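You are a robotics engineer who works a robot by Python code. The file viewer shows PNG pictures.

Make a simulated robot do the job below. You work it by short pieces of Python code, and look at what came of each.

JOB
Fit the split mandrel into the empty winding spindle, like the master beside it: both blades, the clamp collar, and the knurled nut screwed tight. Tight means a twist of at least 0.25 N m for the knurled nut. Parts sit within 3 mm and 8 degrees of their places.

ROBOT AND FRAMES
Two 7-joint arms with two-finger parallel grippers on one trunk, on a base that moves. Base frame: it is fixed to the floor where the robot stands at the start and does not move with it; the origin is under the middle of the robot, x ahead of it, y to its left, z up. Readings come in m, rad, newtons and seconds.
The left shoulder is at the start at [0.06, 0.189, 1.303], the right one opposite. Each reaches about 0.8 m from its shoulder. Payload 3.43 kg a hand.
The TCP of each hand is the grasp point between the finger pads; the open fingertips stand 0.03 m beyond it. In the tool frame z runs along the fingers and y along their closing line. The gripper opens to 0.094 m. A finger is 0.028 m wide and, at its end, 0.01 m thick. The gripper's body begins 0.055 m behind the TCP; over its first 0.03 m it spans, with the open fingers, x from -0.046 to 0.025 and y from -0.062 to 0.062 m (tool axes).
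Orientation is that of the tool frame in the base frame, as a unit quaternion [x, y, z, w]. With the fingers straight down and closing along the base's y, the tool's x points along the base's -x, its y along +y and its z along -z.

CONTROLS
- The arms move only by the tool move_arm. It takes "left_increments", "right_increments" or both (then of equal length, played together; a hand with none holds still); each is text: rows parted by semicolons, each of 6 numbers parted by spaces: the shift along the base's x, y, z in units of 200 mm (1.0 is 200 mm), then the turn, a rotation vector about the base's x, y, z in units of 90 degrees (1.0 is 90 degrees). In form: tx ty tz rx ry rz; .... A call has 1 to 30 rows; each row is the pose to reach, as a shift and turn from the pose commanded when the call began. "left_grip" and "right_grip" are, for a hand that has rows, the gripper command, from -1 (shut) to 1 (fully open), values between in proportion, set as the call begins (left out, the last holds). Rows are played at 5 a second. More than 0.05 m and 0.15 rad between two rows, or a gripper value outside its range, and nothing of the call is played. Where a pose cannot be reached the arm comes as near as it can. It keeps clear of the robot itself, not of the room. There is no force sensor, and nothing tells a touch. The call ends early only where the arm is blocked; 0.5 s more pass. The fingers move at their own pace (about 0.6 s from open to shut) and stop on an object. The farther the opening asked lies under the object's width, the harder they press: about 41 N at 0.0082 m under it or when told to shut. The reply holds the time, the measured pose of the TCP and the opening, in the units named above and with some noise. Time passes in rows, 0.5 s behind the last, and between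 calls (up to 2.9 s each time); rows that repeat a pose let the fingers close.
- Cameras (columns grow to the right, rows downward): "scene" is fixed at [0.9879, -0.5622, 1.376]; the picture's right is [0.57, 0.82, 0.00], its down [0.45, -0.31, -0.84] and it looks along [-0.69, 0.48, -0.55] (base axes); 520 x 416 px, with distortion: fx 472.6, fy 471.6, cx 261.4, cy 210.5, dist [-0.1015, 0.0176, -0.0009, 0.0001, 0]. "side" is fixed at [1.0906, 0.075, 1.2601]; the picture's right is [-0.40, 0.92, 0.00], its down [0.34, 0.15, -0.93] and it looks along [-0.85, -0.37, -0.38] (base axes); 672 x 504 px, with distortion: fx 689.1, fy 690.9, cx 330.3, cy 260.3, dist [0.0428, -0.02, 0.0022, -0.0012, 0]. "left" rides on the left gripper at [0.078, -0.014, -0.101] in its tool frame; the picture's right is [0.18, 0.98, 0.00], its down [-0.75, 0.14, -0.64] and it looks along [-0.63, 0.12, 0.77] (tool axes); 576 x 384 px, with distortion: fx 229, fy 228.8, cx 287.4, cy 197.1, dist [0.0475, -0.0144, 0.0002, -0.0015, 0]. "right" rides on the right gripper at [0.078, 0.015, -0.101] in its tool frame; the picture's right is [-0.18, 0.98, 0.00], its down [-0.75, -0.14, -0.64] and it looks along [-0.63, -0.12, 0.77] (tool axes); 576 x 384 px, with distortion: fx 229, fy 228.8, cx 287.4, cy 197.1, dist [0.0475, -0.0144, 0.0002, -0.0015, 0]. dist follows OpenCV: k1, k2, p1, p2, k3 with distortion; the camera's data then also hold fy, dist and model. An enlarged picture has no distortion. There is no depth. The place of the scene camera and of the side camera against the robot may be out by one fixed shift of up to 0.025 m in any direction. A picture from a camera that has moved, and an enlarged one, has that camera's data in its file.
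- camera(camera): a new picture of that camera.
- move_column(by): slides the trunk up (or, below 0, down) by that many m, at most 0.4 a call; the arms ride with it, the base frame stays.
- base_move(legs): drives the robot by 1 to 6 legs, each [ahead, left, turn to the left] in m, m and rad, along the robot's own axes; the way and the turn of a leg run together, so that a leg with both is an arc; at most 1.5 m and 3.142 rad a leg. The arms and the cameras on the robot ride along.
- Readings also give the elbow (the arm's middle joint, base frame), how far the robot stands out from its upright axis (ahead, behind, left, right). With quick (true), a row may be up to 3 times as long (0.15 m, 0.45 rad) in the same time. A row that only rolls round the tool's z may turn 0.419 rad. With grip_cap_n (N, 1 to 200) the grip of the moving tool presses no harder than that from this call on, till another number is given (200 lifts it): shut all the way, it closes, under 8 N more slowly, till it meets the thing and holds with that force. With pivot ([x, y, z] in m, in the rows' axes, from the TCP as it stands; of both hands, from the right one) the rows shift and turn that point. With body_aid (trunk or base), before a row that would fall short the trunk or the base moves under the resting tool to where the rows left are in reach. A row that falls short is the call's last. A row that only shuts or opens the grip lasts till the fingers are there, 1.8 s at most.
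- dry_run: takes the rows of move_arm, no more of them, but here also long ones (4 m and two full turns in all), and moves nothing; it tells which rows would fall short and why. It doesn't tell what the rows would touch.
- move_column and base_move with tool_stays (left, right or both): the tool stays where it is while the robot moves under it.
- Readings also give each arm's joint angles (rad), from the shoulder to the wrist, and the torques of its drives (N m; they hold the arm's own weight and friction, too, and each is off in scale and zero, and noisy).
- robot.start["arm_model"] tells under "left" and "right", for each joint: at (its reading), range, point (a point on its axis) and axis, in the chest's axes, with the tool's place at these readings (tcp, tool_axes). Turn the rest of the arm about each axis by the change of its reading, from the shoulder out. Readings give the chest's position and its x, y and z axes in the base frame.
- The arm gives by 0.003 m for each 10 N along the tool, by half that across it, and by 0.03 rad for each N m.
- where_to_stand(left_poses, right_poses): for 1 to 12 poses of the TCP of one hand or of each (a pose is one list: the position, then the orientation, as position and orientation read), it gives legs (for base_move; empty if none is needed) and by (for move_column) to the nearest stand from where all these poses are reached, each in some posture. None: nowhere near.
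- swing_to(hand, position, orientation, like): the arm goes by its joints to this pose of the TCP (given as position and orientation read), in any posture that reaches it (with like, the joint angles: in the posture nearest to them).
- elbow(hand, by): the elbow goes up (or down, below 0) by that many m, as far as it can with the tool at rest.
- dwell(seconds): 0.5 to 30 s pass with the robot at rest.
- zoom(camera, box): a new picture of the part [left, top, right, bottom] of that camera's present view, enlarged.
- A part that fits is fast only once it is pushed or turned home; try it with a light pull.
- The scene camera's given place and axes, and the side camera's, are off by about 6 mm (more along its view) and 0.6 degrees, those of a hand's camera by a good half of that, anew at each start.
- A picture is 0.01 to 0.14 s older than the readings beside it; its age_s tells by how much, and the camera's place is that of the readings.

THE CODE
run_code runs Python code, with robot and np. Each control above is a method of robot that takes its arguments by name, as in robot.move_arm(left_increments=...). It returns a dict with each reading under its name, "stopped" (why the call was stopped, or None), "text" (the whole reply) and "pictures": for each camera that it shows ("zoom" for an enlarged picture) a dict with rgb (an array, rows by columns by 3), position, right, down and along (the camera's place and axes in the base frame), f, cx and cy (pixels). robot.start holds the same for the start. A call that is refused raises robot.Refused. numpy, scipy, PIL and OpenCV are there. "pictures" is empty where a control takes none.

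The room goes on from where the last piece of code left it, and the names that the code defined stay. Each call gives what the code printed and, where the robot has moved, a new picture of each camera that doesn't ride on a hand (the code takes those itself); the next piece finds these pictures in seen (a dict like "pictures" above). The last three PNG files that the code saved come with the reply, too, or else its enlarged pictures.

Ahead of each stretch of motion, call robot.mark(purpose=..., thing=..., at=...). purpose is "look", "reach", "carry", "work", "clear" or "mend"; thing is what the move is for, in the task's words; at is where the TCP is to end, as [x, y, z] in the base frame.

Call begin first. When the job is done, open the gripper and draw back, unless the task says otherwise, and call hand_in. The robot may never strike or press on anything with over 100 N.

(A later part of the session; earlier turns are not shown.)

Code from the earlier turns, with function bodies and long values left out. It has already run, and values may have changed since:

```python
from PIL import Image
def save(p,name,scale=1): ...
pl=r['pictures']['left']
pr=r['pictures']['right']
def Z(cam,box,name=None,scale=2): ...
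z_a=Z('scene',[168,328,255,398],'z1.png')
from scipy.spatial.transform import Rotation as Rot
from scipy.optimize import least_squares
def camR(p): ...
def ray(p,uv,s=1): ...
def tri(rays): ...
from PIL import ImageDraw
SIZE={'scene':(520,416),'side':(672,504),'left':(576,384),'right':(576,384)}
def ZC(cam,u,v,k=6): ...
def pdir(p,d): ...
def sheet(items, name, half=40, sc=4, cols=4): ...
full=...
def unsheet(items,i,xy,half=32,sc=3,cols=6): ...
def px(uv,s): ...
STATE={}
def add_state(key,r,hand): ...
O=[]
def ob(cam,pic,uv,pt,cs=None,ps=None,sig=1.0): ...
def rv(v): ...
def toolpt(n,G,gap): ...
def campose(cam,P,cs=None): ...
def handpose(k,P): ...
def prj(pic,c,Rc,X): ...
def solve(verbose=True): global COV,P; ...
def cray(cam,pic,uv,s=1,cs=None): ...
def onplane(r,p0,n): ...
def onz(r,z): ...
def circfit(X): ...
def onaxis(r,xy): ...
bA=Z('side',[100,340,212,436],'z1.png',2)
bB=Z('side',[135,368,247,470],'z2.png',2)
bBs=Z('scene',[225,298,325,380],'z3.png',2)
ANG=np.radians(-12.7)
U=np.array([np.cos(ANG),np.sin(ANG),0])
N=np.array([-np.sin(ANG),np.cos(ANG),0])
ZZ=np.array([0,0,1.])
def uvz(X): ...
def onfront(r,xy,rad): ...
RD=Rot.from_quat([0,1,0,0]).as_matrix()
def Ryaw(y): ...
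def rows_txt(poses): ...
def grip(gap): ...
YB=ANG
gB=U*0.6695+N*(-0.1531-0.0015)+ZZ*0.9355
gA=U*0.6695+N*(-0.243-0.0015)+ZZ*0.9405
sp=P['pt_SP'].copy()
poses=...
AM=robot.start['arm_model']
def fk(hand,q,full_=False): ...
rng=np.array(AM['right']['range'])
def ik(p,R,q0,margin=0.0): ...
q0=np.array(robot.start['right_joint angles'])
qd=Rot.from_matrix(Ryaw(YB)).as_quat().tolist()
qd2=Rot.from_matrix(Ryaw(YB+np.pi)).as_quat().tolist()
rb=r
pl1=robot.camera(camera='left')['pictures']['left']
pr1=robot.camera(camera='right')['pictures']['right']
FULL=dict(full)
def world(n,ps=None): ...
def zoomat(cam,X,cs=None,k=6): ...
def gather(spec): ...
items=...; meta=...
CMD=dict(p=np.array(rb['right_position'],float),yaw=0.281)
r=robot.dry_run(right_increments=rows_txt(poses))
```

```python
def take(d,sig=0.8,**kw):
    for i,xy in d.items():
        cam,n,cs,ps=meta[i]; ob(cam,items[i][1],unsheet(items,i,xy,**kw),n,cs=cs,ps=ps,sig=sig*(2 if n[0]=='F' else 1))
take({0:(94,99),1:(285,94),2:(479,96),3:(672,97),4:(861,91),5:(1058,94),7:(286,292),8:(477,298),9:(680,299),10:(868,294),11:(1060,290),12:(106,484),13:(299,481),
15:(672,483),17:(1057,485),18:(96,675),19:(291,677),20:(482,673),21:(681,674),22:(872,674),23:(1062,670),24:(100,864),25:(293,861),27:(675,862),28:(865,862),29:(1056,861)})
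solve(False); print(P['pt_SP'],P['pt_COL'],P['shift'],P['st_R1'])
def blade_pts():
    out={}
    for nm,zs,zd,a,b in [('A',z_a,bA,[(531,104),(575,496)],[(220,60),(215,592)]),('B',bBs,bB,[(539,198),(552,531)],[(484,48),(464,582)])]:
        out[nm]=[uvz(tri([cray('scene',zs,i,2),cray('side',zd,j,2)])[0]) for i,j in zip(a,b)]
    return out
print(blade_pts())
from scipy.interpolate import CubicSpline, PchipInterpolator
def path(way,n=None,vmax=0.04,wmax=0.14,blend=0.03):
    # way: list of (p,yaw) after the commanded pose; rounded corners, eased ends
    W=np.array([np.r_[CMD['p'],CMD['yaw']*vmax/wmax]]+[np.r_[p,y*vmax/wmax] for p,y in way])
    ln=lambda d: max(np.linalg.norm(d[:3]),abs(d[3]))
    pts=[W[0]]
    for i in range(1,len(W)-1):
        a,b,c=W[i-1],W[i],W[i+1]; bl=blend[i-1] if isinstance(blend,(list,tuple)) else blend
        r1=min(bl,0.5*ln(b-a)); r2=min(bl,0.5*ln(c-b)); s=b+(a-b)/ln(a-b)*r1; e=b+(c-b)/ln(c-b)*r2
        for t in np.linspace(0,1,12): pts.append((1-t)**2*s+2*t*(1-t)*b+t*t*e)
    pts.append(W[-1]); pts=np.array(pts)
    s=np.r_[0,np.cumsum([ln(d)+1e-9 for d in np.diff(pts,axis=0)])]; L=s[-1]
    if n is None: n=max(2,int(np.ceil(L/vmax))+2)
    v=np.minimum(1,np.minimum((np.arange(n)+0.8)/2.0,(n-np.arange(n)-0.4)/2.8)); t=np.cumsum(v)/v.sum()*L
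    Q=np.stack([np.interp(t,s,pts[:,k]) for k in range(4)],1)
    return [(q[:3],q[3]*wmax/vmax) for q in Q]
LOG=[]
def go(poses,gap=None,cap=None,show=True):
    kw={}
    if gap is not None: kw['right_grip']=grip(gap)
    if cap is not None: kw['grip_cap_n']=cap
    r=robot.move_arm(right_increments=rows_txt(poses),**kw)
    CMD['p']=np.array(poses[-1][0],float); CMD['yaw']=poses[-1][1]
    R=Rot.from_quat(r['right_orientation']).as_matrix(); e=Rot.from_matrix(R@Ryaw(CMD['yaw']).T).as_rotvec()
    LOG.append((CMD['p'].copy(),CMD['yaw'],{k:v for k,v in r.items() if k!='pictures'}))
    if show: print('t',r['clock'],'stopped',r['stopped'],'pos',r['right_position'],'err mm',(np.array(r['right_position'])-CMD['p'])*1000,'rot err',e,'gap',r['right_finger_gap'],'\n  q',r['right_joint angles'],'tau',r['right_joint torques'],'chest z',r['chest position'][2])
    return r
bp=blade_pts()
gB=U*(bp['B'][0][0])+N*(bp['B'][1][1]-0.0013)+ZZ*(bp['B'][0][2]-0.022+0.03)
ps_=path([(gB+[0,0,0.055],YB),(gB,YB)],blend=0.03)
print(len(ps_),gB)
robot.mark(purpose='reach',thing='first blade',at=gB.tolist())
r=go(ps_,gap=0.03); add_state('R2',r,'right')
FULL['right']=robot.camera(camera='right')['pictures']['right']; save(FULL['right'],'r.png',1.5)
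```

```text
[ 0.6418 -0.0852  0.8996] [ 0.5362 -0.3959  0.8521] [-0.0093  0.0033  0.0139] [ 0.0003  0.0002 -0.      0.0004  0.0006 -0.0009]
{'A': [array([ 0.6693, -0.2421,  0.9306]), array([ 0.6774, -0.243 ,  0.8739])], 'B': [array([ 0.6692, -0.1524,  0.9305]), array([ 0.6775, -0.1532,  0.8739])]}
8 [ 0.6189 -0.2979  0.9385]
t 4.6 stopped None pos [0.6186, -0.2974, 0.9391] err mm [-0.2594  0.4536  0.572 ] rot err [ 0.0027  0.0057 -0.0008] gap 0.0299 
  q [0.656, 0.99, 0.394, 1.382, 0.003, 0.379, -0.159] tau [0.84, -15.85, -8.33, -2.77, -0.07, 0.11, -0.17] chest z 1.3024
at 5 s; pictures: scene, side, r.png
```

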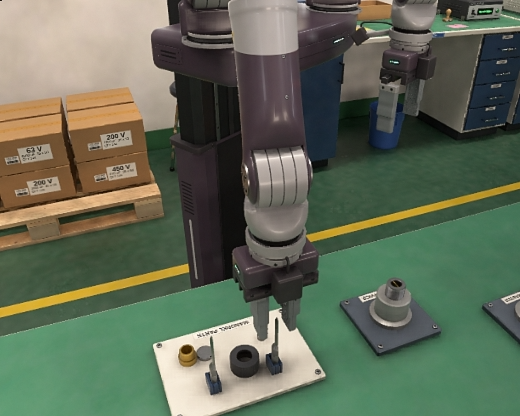

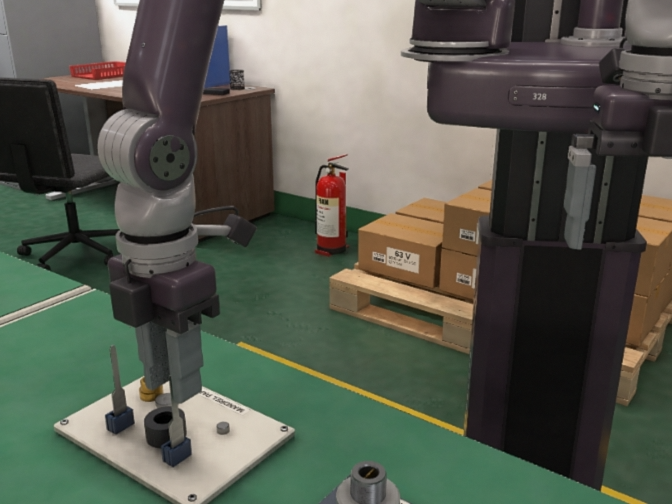

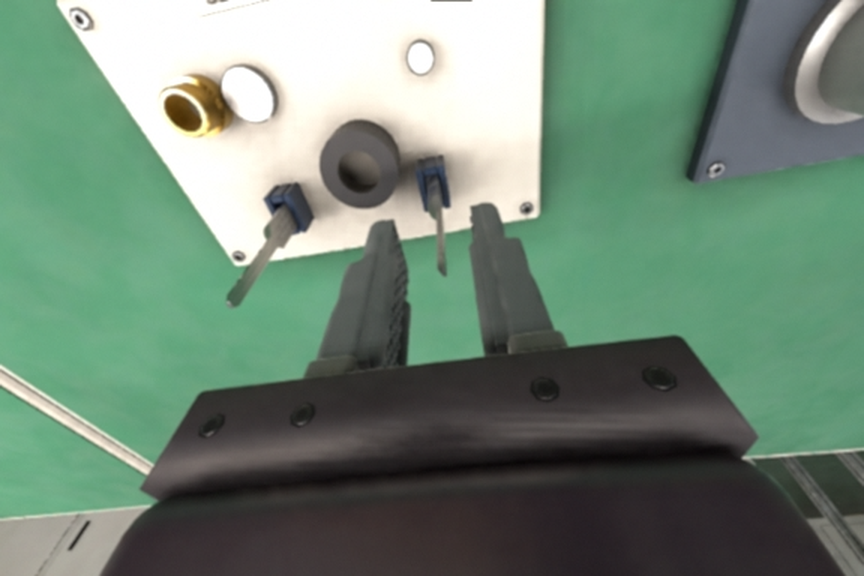

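```python
items,meta=gather([('right','R2',None,['T1','T3','T4','S4','PEGs']),('right','R2','R2',['F+-','F++']),
 ('side',None,'R2',['H3','H4','F--','F-+']),('scene',None,'R2',['H1','H2','F--','F-+','F++'])])
sheet(items,'s.png',half=32,sc=3,cols=6)
zh=Z('right',[240,115,348,195],'z1.png',2)
zs=Z('scene',[235,295,322,365],'z2.png',2)
```

```text
at 5 s; pictures: s.png, z1.png, z2.png
```

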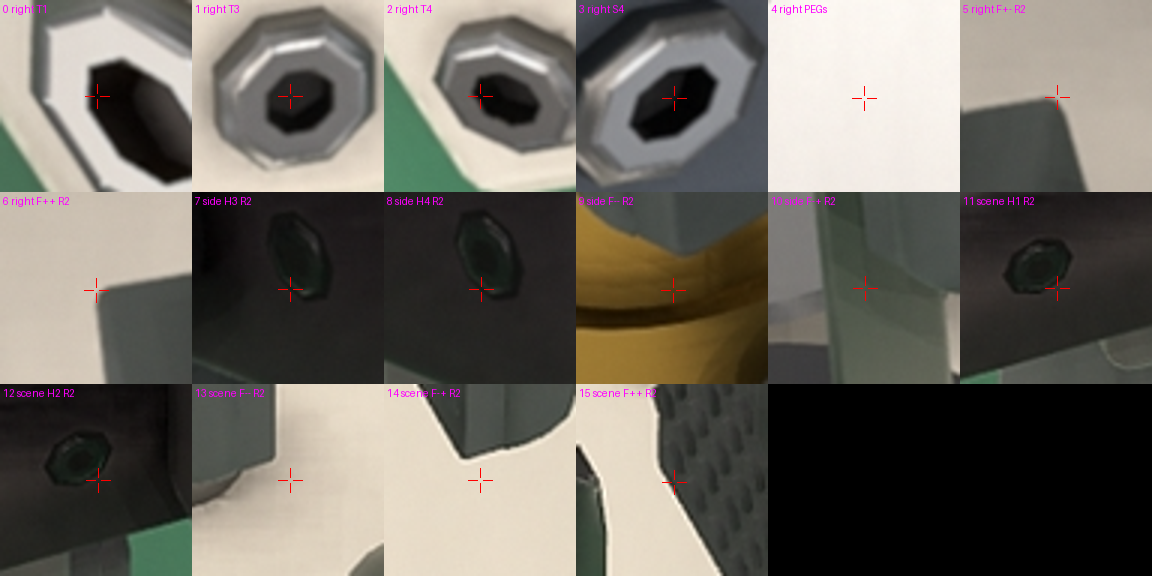

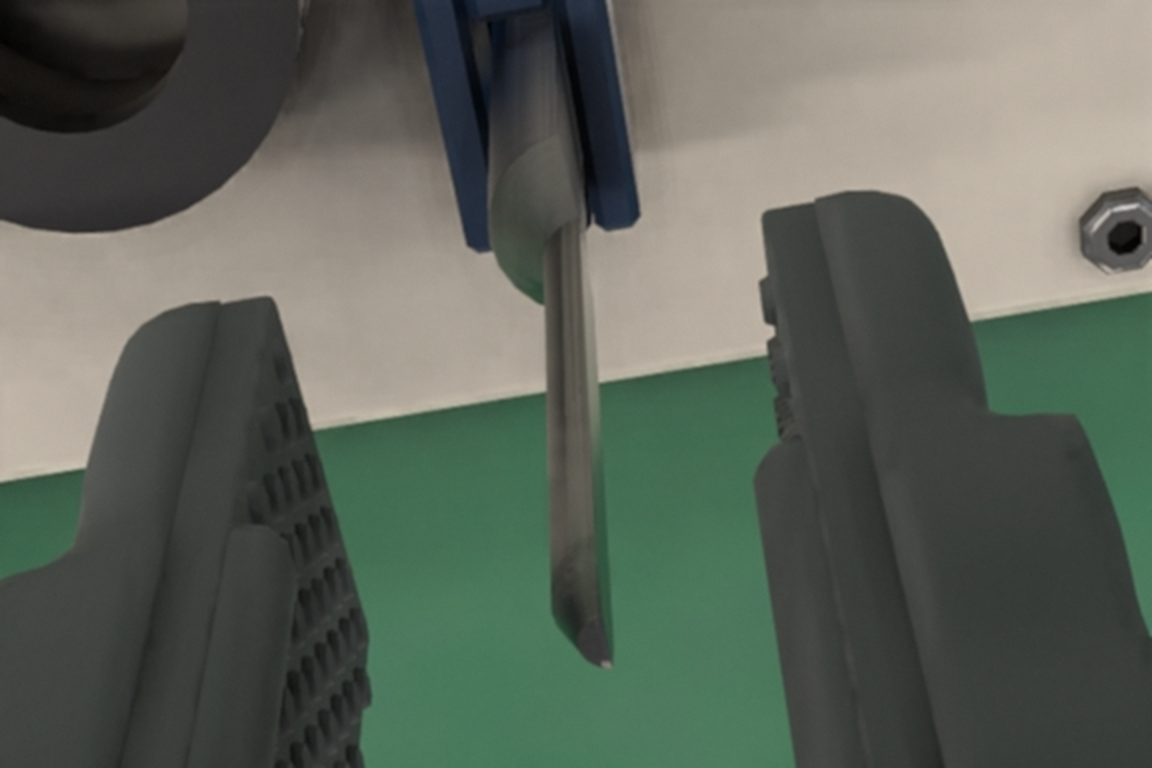

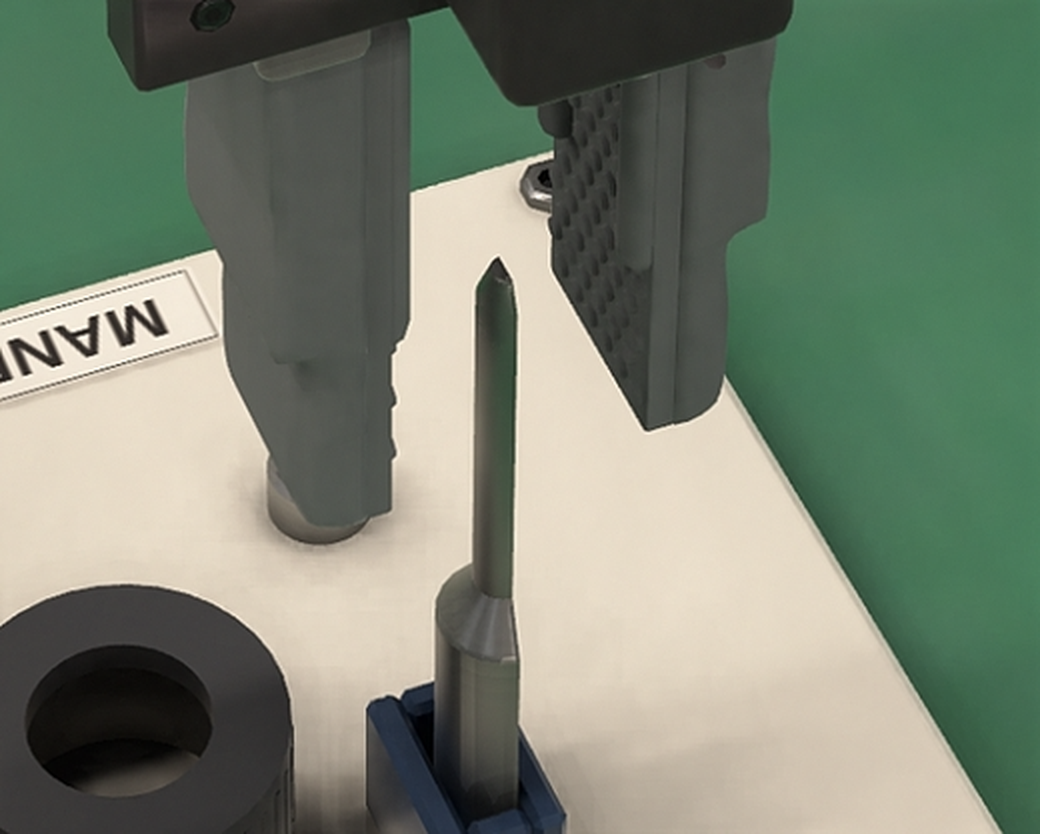

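```python
take({0:(145,122),1:(299,102),2:(505,99),3:(674,102),5:(1056,99),6:(96,289),7:(297,256),8:(485,256),9:(686,256),11:(1039,268),12:(79,460),13:(276,459),14:(463,460),15:(659,467)},sig=1.0)
for cam,z,uv,cs in [('scene',bBs,(539,198),None),('side',bB,(484,48),None),('right',zh,(606,664),'R2')]: ob(cam,z,px(uv,2),'tipB',cs=cs,sig=1.5)
solve()
p,R=handpose('R2',P); print('tipB in tool',R.T@(P['pt_tipB']-p), uvz(P['pt_tipB']))
print(blade_pts())
```

```text
cost 68.54218746239762 n 198
shift [-0.0077  0.0037  0.0137] +- [0.0035 0.0035 0.0036]
G [ 0.0136  0.0008  0.0299 -0.0246  0.0394  0.0216 -0.0646] +- [0.0001 0.0001 0.0007 0.0002 0.0001 0.0001 0.0007]
scene [-0.0011  0.0004 -0.0018 -0.0058  0.0061  0.0104] +- [0.0035 0.0035 0.0035 0.0007 0.0013 0.0011]
side [ 0.0002  0.      0.0033 -0.0046  0.001   0.0086] +- [0.0035 0.0035 0.0035 0.0007 0.0012 0.0012]
left [ 0.0051  0.0029  0.0009 -0.0026 -0.0031 -0.0002] +- [0.0007 0.0007 0.0009 0.0014 0.0021 0.0017]
right [-0.0017 -0.0029  0.002   0.0017  0.0008 -0.0003] +- [0.0003 0.0002 0.0007 0.001  0.0016 0.0013]
st_L0 [-0.0001  0.0001  0.0006 -0.0001 -0.0009  0.0007] +- [0.0004 0.0003 0.0003 0.001  0.0013 0.0013]
st_R0 [ 0.     -0.0003 -0.001  -0.001   0.0005  0.0003] +- [0.0004 0.0004 0.0003 0.0009 0.0013 0.0011]
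st_L1 [-0.      0.0003 -0.      0.0006 -0.0008 -0.0014] +- [0.0004 0.0004 0.0003 0.0011 0.0013 0.0014]
st_R1 [ 0.0008  0.0002 -0.0002  0.0006  0.0017 -0.0006] +- [0.0003 0.0003 0.0003 0.001  0.0011 0.0011]
st_R2 [-0.0007 -0.0003  0.0006 -0.0002 -0.0012 -0.0004] +- [0.0004 0.0004 0.0004 0.001  0.0013 0.0011]
pt_COL [ 0.537  -0.3959  0.8517] +- [0.0007 0.0005 0.001 ]
pt_M1 [0.7272 0.0689 0.834 ] +- [0.0006 0.0006 0.0008]
pt_M2 [0.7496 0.1688 0.8339] +- [0.0009 0.0008 0.0009]
pt_PEGs [ 0.5623 -0.2822  0.8373] +- [0.0005 0.0004 0.0009]
pt_S1 [ 0.5815 -0.1236  0.8339] +- [0.0004 0.0004 0.0008]
pt_S2 [ 0.604  -0.0239  0.834 ] +- [0.0005 0.0005 0.0008]
pt_S3 [ 0.7035 -0.047   0.834 ] +- [0.0006 0.0006 0.0008]
pt_S4 [ 0.681  -0.1459  0.8339] +- [0.0005 0.0004 0.0008]
pt_SP [ 0.6425 -0.0849  0.8992] +- [0.0006 0.0004 0.0009]
pt_T1 [ 0.489  -0.4206  0.8321] +- [0.0005 0.0004 0.0008]
pt_T2 [ 0.5333 -0.2235  0.8319] +- [0.0004 0.0003 0.0008]
pt_T3 [ 0.6622 -0.2524  0.8319] +- [0.0005 0.0004 0.0008]
pt_T4 [ 0.6179 -0.4496  0.832 ] +- [0.0005 0.0005 0.0008]
pt_tipB [ 0.6214 -0.2956  0.9314] +- [0.0004 0.0004 0.0008]
  big side tipB None None [-4.5032 -1.7272]
tipB in tool [-0.003   0.0028  0.0083] [ 0.6712 -0.1517  0.9314]
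{'A': [array([ 0.6702, -0.2418,  0.9303]), array([ 0.6782, -0.2428,  0.8735])], 'B': [array([ 0.67  , -0.152 ,  0.9303]), array([ 0.6782, -0.1529,  0.8735])]}
at 5 s; pictures: none, as the robot has not moved
```

```python
t=CMD['p']+0.002*U+0.001*N
robot.mark(purpose='reach',thing='first blade',at=t.tolist())
r=go([(t,YB)])
r=go([(t,YB)],gap=0.0,cap=25); add_state('R3',r,'right')
zh=Z('right',[240,115,348,195],'z1.png',2)
zs=Z('scene',[235,305,322,375],'z2.png',2)
zd=Z('side',[125,385,237,469],'z3.png',1.5)
```

```text
t 5.1 stopped None pos [0.6208, -0.2976, 0.9395] err mm [-0.2303 -0.2822  0.972 ] rot err [ 0.0046  0.0055 -0.0027] gap 0.0299 
  q [0.654, 0.995, 0.391, 1.375, 0.003, 0.386, -0.157] tau [0.81, -16.04, -8.3, -3.1, -0.09, 0.06, -0.14] chest z 1.3024
t 6.3 stopped None pos [0.6212, -0.2971, 0.94] err mm [0.1697 0.2178 1.472 ] rot err [ 0.0027  0.0057 -0.0008] gap 0.002 
  q [0.653, 0.993, 0.391, 1.377, 0.002, 0.384, -0.152] tau [1.04, -16.0, -8.59, -3.3, -0.04, 0.04, -0.19] chest z 1.3024
at 6 s; pictures: scene, side, z1.png, z2.png, z3.png
```

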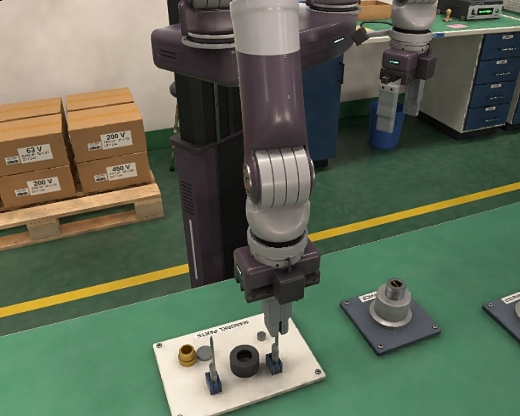

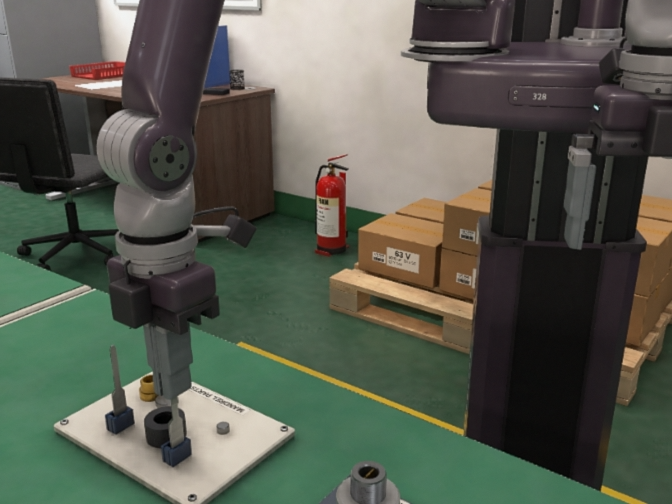

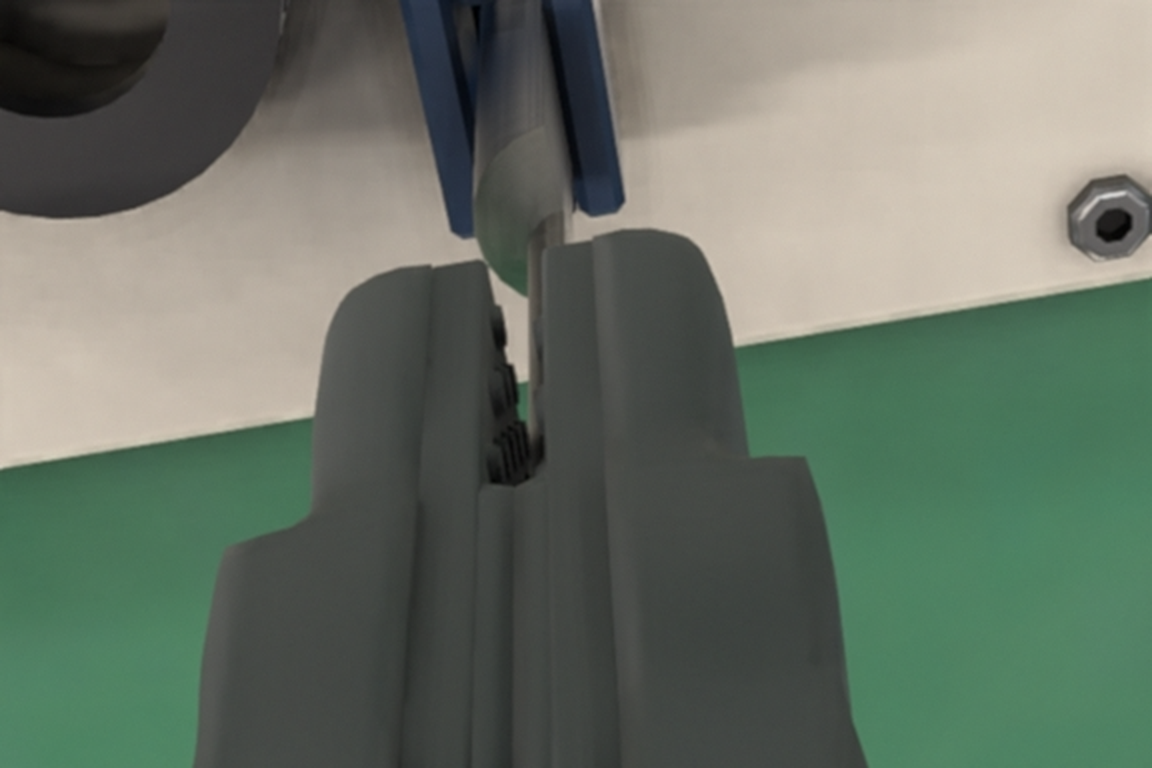

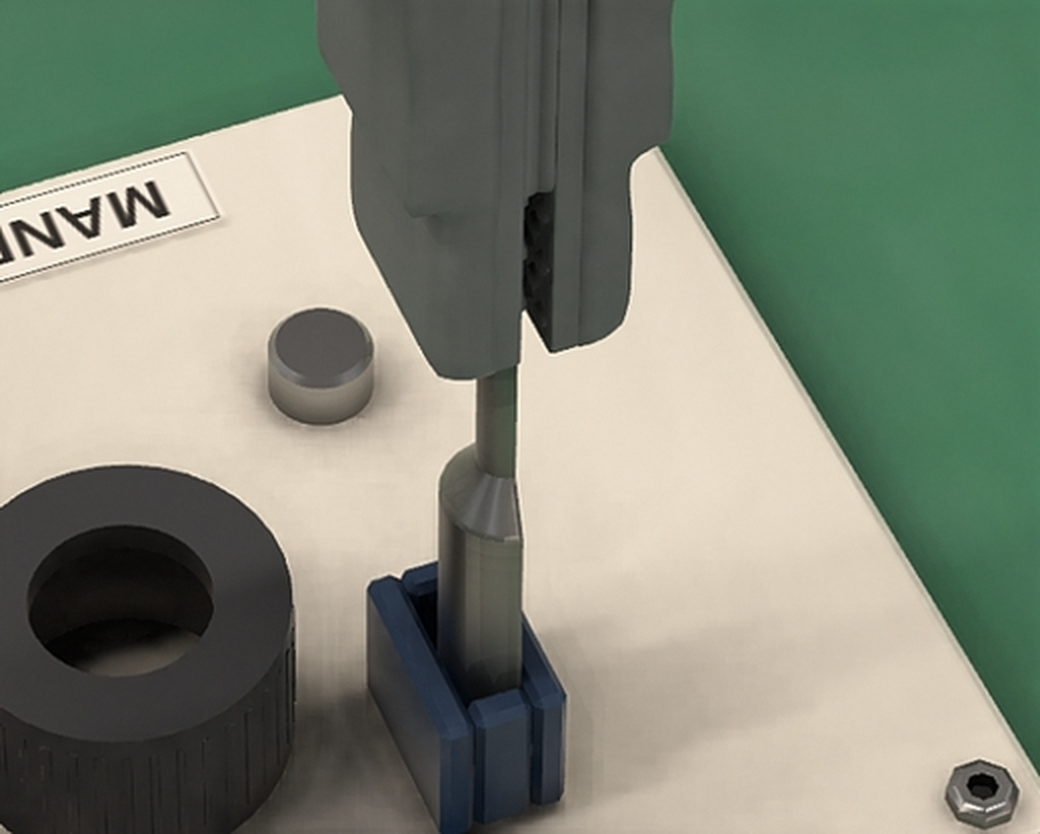

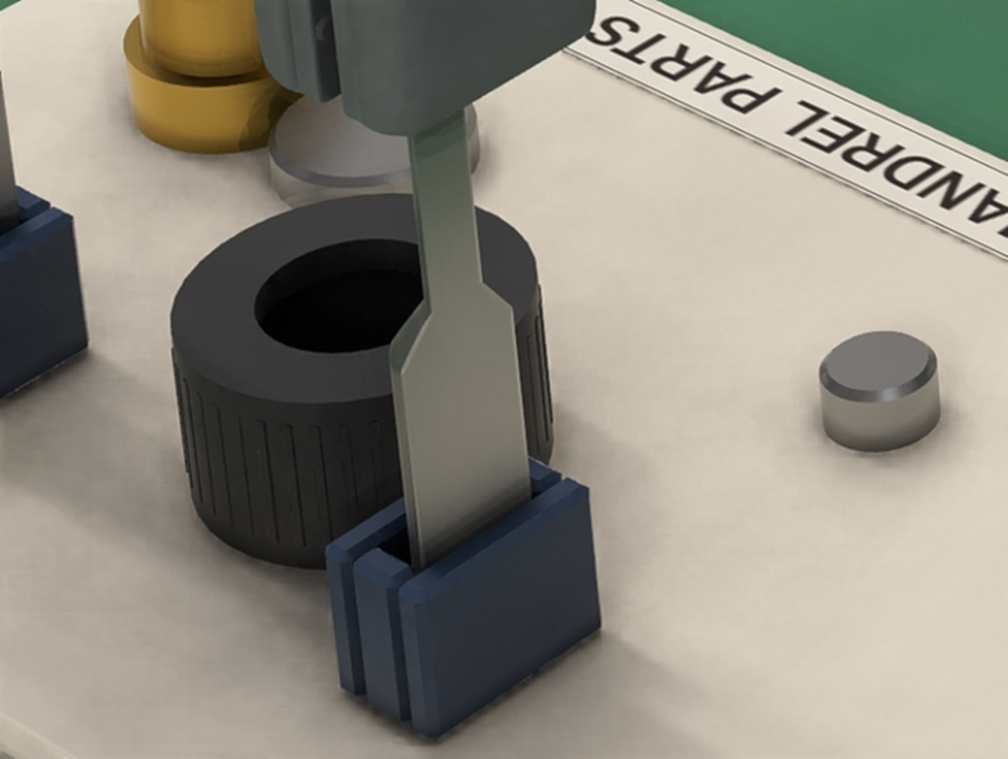

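```python
sp=P['pt_SP'].copy(); print(uvz(sp))
X,e=tri([cray('scene',zs,(520,540),2),cray('side',zd,(401,373),1.5)]); print(uvz(X),e)
fs=onplane(cray('side',zd,(512,305),1.5),X,N); print(uvz(fs))
uc=(uvz(X)[0]+uvz(fs)[0])/2; nc=uvz(X)[1]
c0=CMD['p'].copy()
t=c0+U*(uvz(sp)[0]-uc)+N*(uvz(sp)[1]-0.0008-nc)+ZZ*0.0755
mid=c0+(t-c0)*[0.25,0.25,0]+ZZ*0.088
ps_=path([(c0+ZZ*0.05,YB),(mid,YB),(t+ZZ*0.015,YB),(t,YB)],vmax=0.035,blend=[0.022,0.03,0.012])
for q in ps_: print(q[0]-c0)
robot.mark(purpose='carry',thing='first blade',at=t.tolist())
r=go(ps_); add_state('R4',r,'right')
def views(X,cs,k=6,names=('z1.png','z2.png','z3.png')):
    FULL['right']=robot.camera(camera='right')['pictures']['right']
    a=zoomat('scene',X,None,k)[0]; b=zoomat('side',X,None,k)[0]; c=zoomat('right',X,cs,k)[0]
    for z,n,s in zip((a,b,c),names,(2,1.5,2)):
        if z is not None: save(z,n,s)
    return a,b,c
vs,vd,vh=views(sp+ZZ*0.02,'R4')
```

```text
[0.6454 0.0585 0.8992]
[ 0.6788 -0.1527  0.8743] [0.0, 0.0]
[ 0.6629 -0.1527  0.8742]
[0.     0.     0.0124]
[0.0002 0.0016 0.0403]
[0.002  0.02   0.0644]
[0.0047 0.0463 0.0807]
[0.0078 0.0763 0.0882]
[0.0109 0.1072 0.0889]
[0.014  0.1382 0.0894]
[0.0172 0.1691 0.0898]
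[0.0201 0.1979 0.0903]
[0.0214 0.2108 0.0822]
[0.0214 0.2108 0.0755]
t 8.9 stopped None pos [0.6419, -0.087, 1.0149] err mm [-0.5612 -0.5201  0.872 ] rot err [ 0.002  -0.0002 -0.0008] gap 0.0017 
  q [0.152, 0.773, 0.391, 1.511, 0.003, 0.466, 0.347] tau [0.87, -16.06, -8.29, -2.96, -0.03, -0.01, -0.2] chest z 1.3017
at 9 s; pictures: scene, side, z1.png, z2.png, z3.png
```

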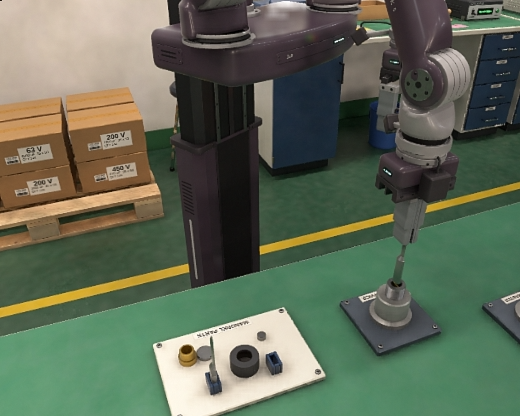

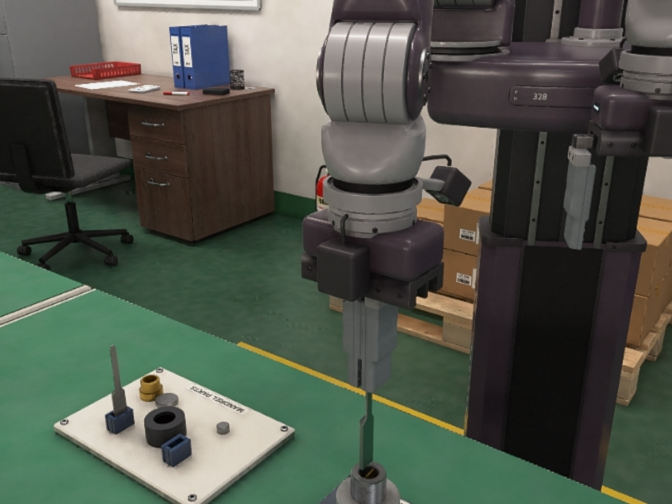

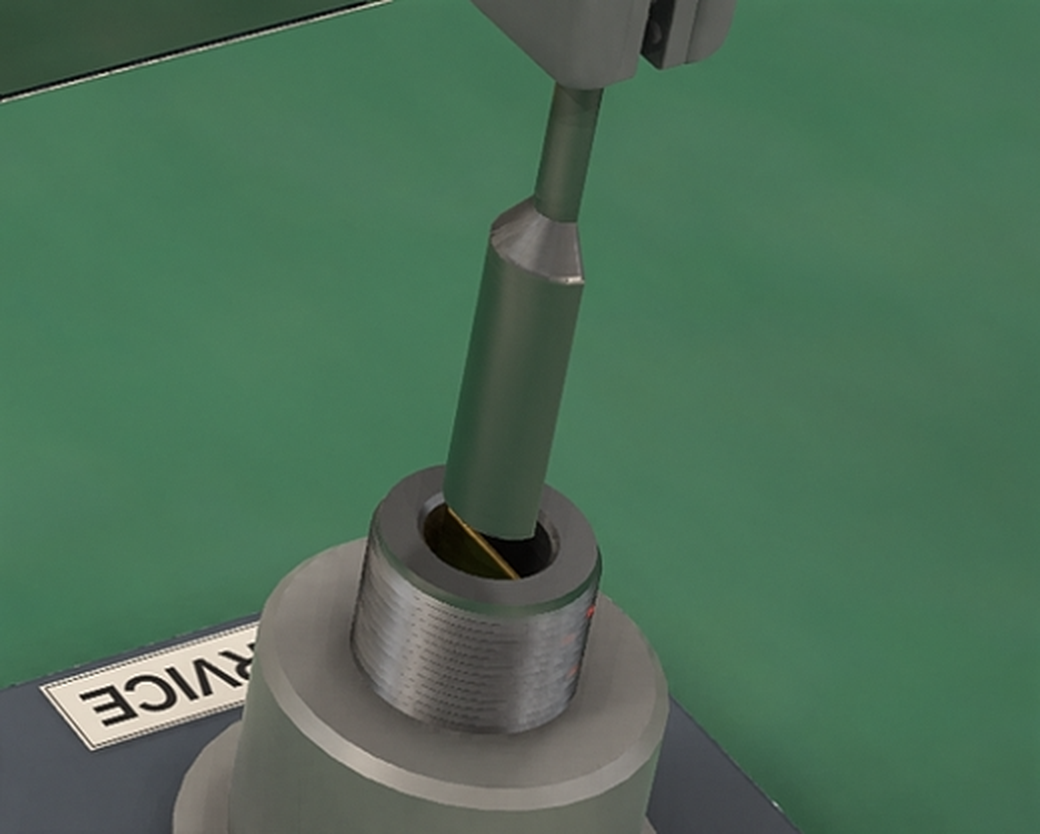

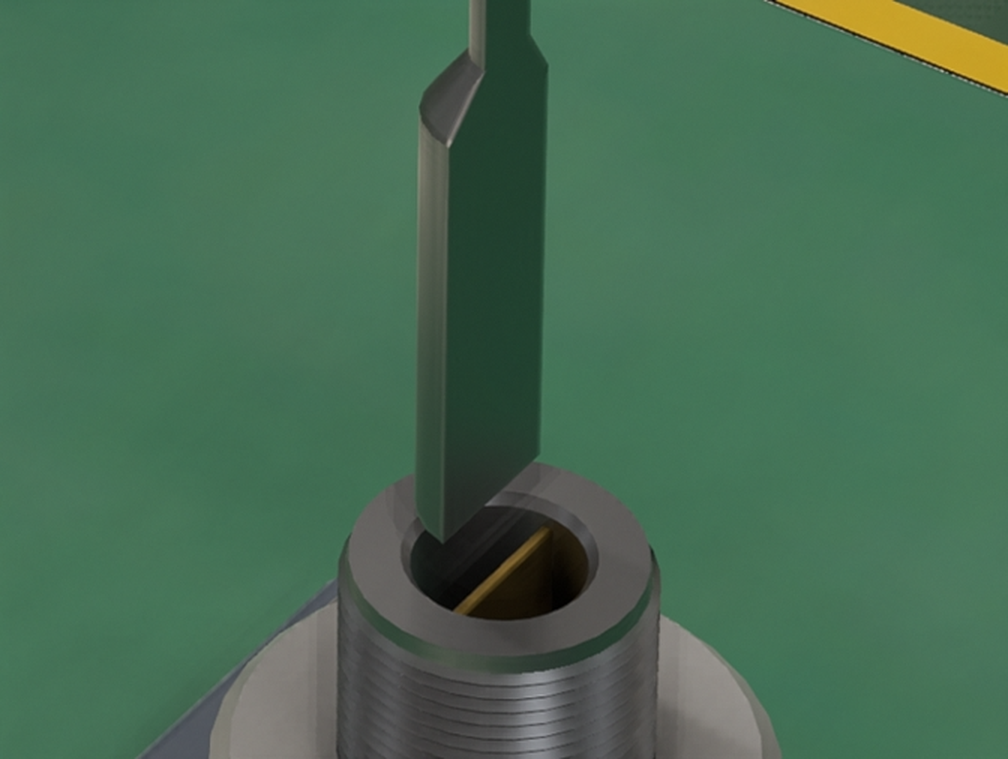

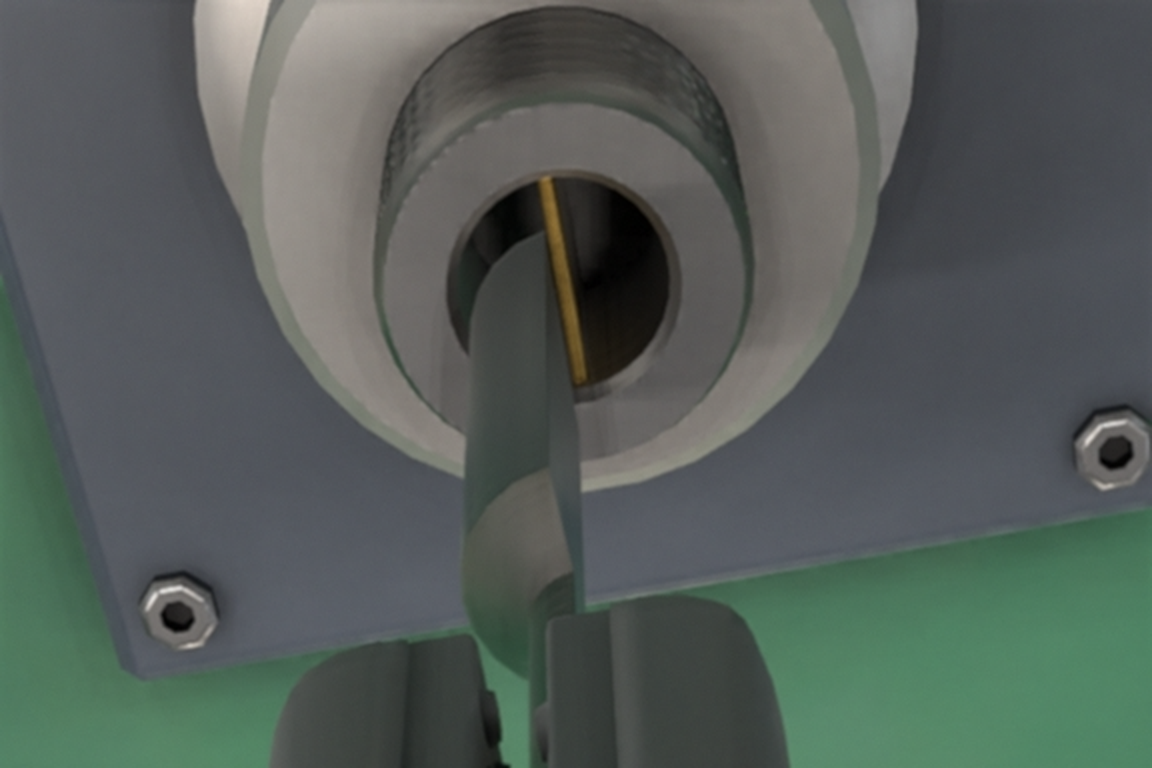

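```python
ob('right',vh,px((177,616),2),'S4',cs='R4'); ob('right',vh,px((1116,452),2),'S3',cs='R4')
items,meta=gather([('side',None,'R4',['H1','H2','H3','H4','F--','F-+']),('scene',None,'R4',['H1','H2','F--','F-+']),('right','R4',None,['S1','S2','T3','T2'])])
sheet(items,'s.png',half=32,sc=3,cols=6)
def circ(c,r,n=72): a=np.linspace(0,2*np.pi,n); return np.array(c)+r*np.stack([np.cos(a),np.sin(a),0*a],1)
def overlay(z,cs,curves,name,s=2,crop=None):
    c,Rc=campose(z['cam'],P,cs); im=Image.fromarray(z['rgb']); im=im.resize((int(im.width*s),int(im.height*s)),Image.BICUBIC); d=ImageDraw.Draw(im)
    for X,col in curves:
        uv=(prj(z,c,Rc,X)+0.5)*s-0.5; d.line([tuple(u) for u in uv],fill=col,width=1)
    if crop: im=im.crop(crop)
    if name: im.save(name)
    return im
def spcurves():
    sp=P['pt_SP']; return [(circ(sp,0.014),(255,0,0)),(circ(sp,0.00915),(255,0,0)),(np.array([sp-U*0.0083-ZZ*0.002,sp+U*0.0083-ZZ*0.002]),(0,255,255))]
overlay(vh,'R4',spcurves(),'z3.png',3,crop=(500,80,1200,760))
```

```text
at 9 s; pictures: s.png, z3.png
```

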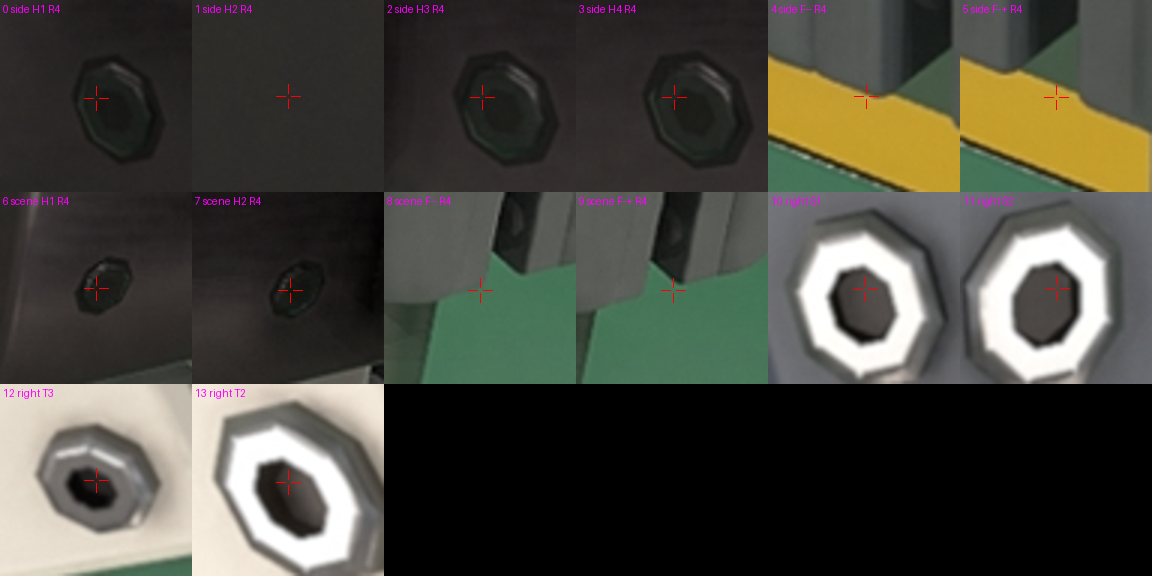

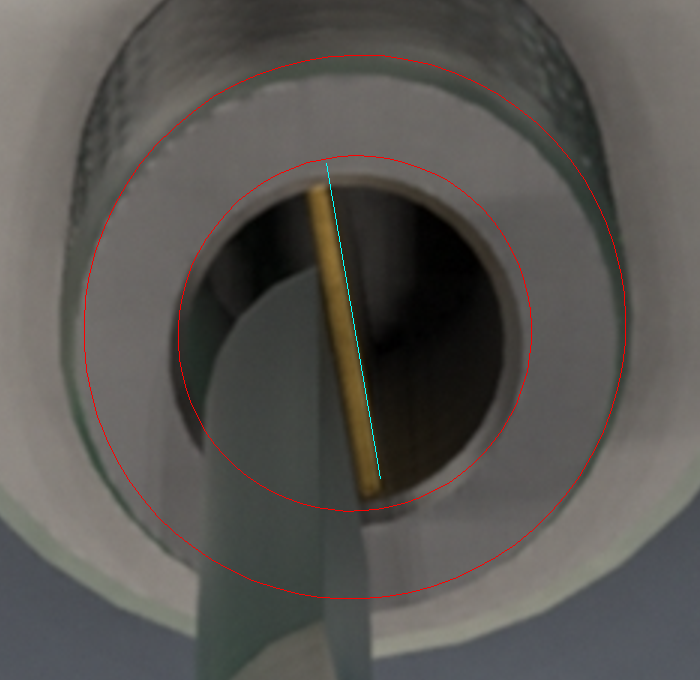

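```python
take({0:(116,112),2:(503,111),3:(696,112),4:(887,97),6:(105,287),7:(298,290),9:(682,285),10:(862,305),11:(1046,303),12:(91,488),13:(292,499)},sig=1.0)
c,Rc=campose('right',P,'R4'); ob('right',vh,prj(vh,c,Rc,P['pt_SP'])[0]+np.array([-9,15])/3,'SP',cs='R4',sig=1.0)
O[:]=[o for o in O if o['pt']!='tipB']
solve(False); sp=P['pt_SP'].copy(); print(sp,P['st_R4'])
def rel(X): return (uvz(X)-uvz(P['pt_SP']))*1000
b1,e=tri([cray('scene',vs,(535,537),2),cray('side',vd,(443,543),1.5)]); print('bottom +U',rel(b1),e)
s1,e=tri([cray('scene',vs,(584,281),2),cray('side',vd,(449,147),1.5)]); print('shoulder +U',rel(s1),e)
b2,e=tri([cray('right',vh,(544,230),2,'R4'),cray('side',vd,(540,455),1.5)]); print('bottom -U',rel(b2),e)
s2,e=tri([cray('right',vh,(549,467),2,'R4'),cray('side',vd,(548,66),1.5)]); print('shoulder -U',rel(s2),e)
def bladecurves(c,yaw=ANG,tu=0,tn=0,L=0.1):
    # c: axis point at the bottom; flat faces +y of the blade
    R=rv(U*(-tn))@rv(N*tu)@rv([0,0,yaw]); d=0.0007; out=[]
    def arc(r,z):
        a0=np.arcsin(d/r); a=np.linspace(np.pi+a0,2*np.pi-a0,25); X=np.stack([r*np.cos(a),r*np.sin(a),z+0*a],1); return np.vstack([X,X[:1]])
    for r,z in((0.008,0),(0.008,0.044),(0.004,0.05)): out.append(arc(r,z))
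    w=np.sqrt(0.008**2-d*d); w2=np.sqrt(0.004**2-d*d)
    out.append(np.array([[w,-d,0],[w,-d,.044],[w2,-d,.05],[w2,-d,L-.004],[0.0015,-d,L],[-0.0015,-d,L],[-w2,-d,L-.004],[-w2,-d,.05],[-w,-d,.044],[-w,-d,0]]))
    return [(X@R.T+c,(255,255,0)) for X in out]
cb=(b1+b2)/2+N*0.0007
cur=spcurves()+bladecurves(cb)
a=overlay(vs,None,cur,None,3,crop=(480,250,980,950)); b=overlay(vd,None,cur,None,1.5,crop=(300,0,700,700)); c=overlay(vh,'R4',cur,None,2,crop=(350,60,800,760))
im=Image.new('RGB',(1350,700)); im.paste(a,(0,0)); im.paste(b,(500,0)); im.paste(c,(900,0)); im.save('s.png')
```

```text
[ 0.6426 -0.0851  0.8994] [-0.0001  0.0006 -0.0001 -0.0009  0.002  -0.0002]
bottom +U [ 8.8877 -0.3351  6.9744] [0.0, 0.0]
shoulder +U [ 8.572  -0.6029 49.6903] [0.0, 0.0]
bottom -U [-6.9806 -0.3091  6.8112] [0.0001, 0.0001]
shoulder -U [-6.9402 -0.3326 49.7189] [0.0, 0.0]
at 9 s; pictures: s.png
```

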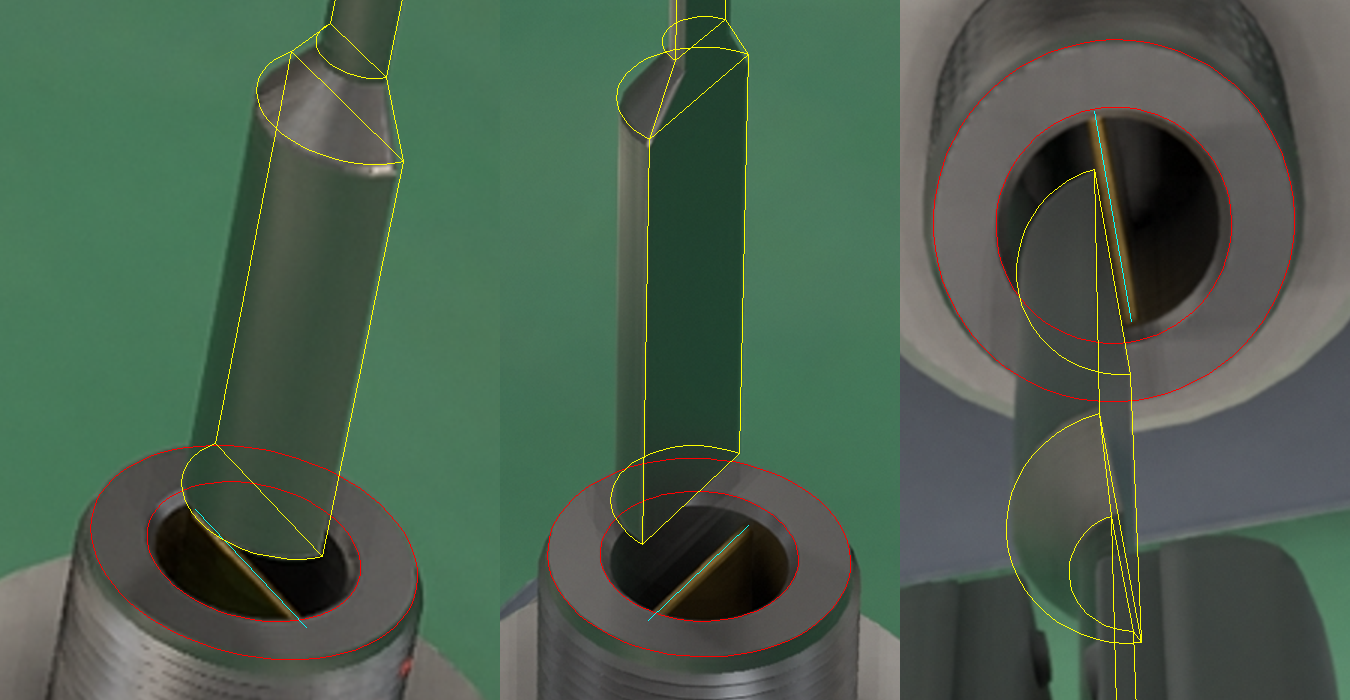

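```python
t=CMD['p']-0.00095*U-0.00065*N-0.0062*ZZ
robot.mark(purpose='carry',thing='first blade',at=(t-ZZ*0.021).tolist())
r=go([(t+ZZ*0.0025,YB),(t,YB)]); add_state('R5',r,'right')
vs,vd,vh=views(sp+ZZ*0.018,'R5')
```

```text
t 9.6 stopped None pos [0.6409, -0.0859, 1.0092] err mm [-0.4915  1.0052  1.372 ] rot err [ 0.0002  0.002  -0.0008] gap 0.0017 
  q [0.152, 0.785, 0.396, 1.506, 0.003, 0.456, 0.347] tau [1.15, -15.93, -8.33, -3.08, -0.04, -0.01, -0.18] chest z 1.3017
at 10 s; pictures: scene, side, z1.png, z2.png, z3.png
```

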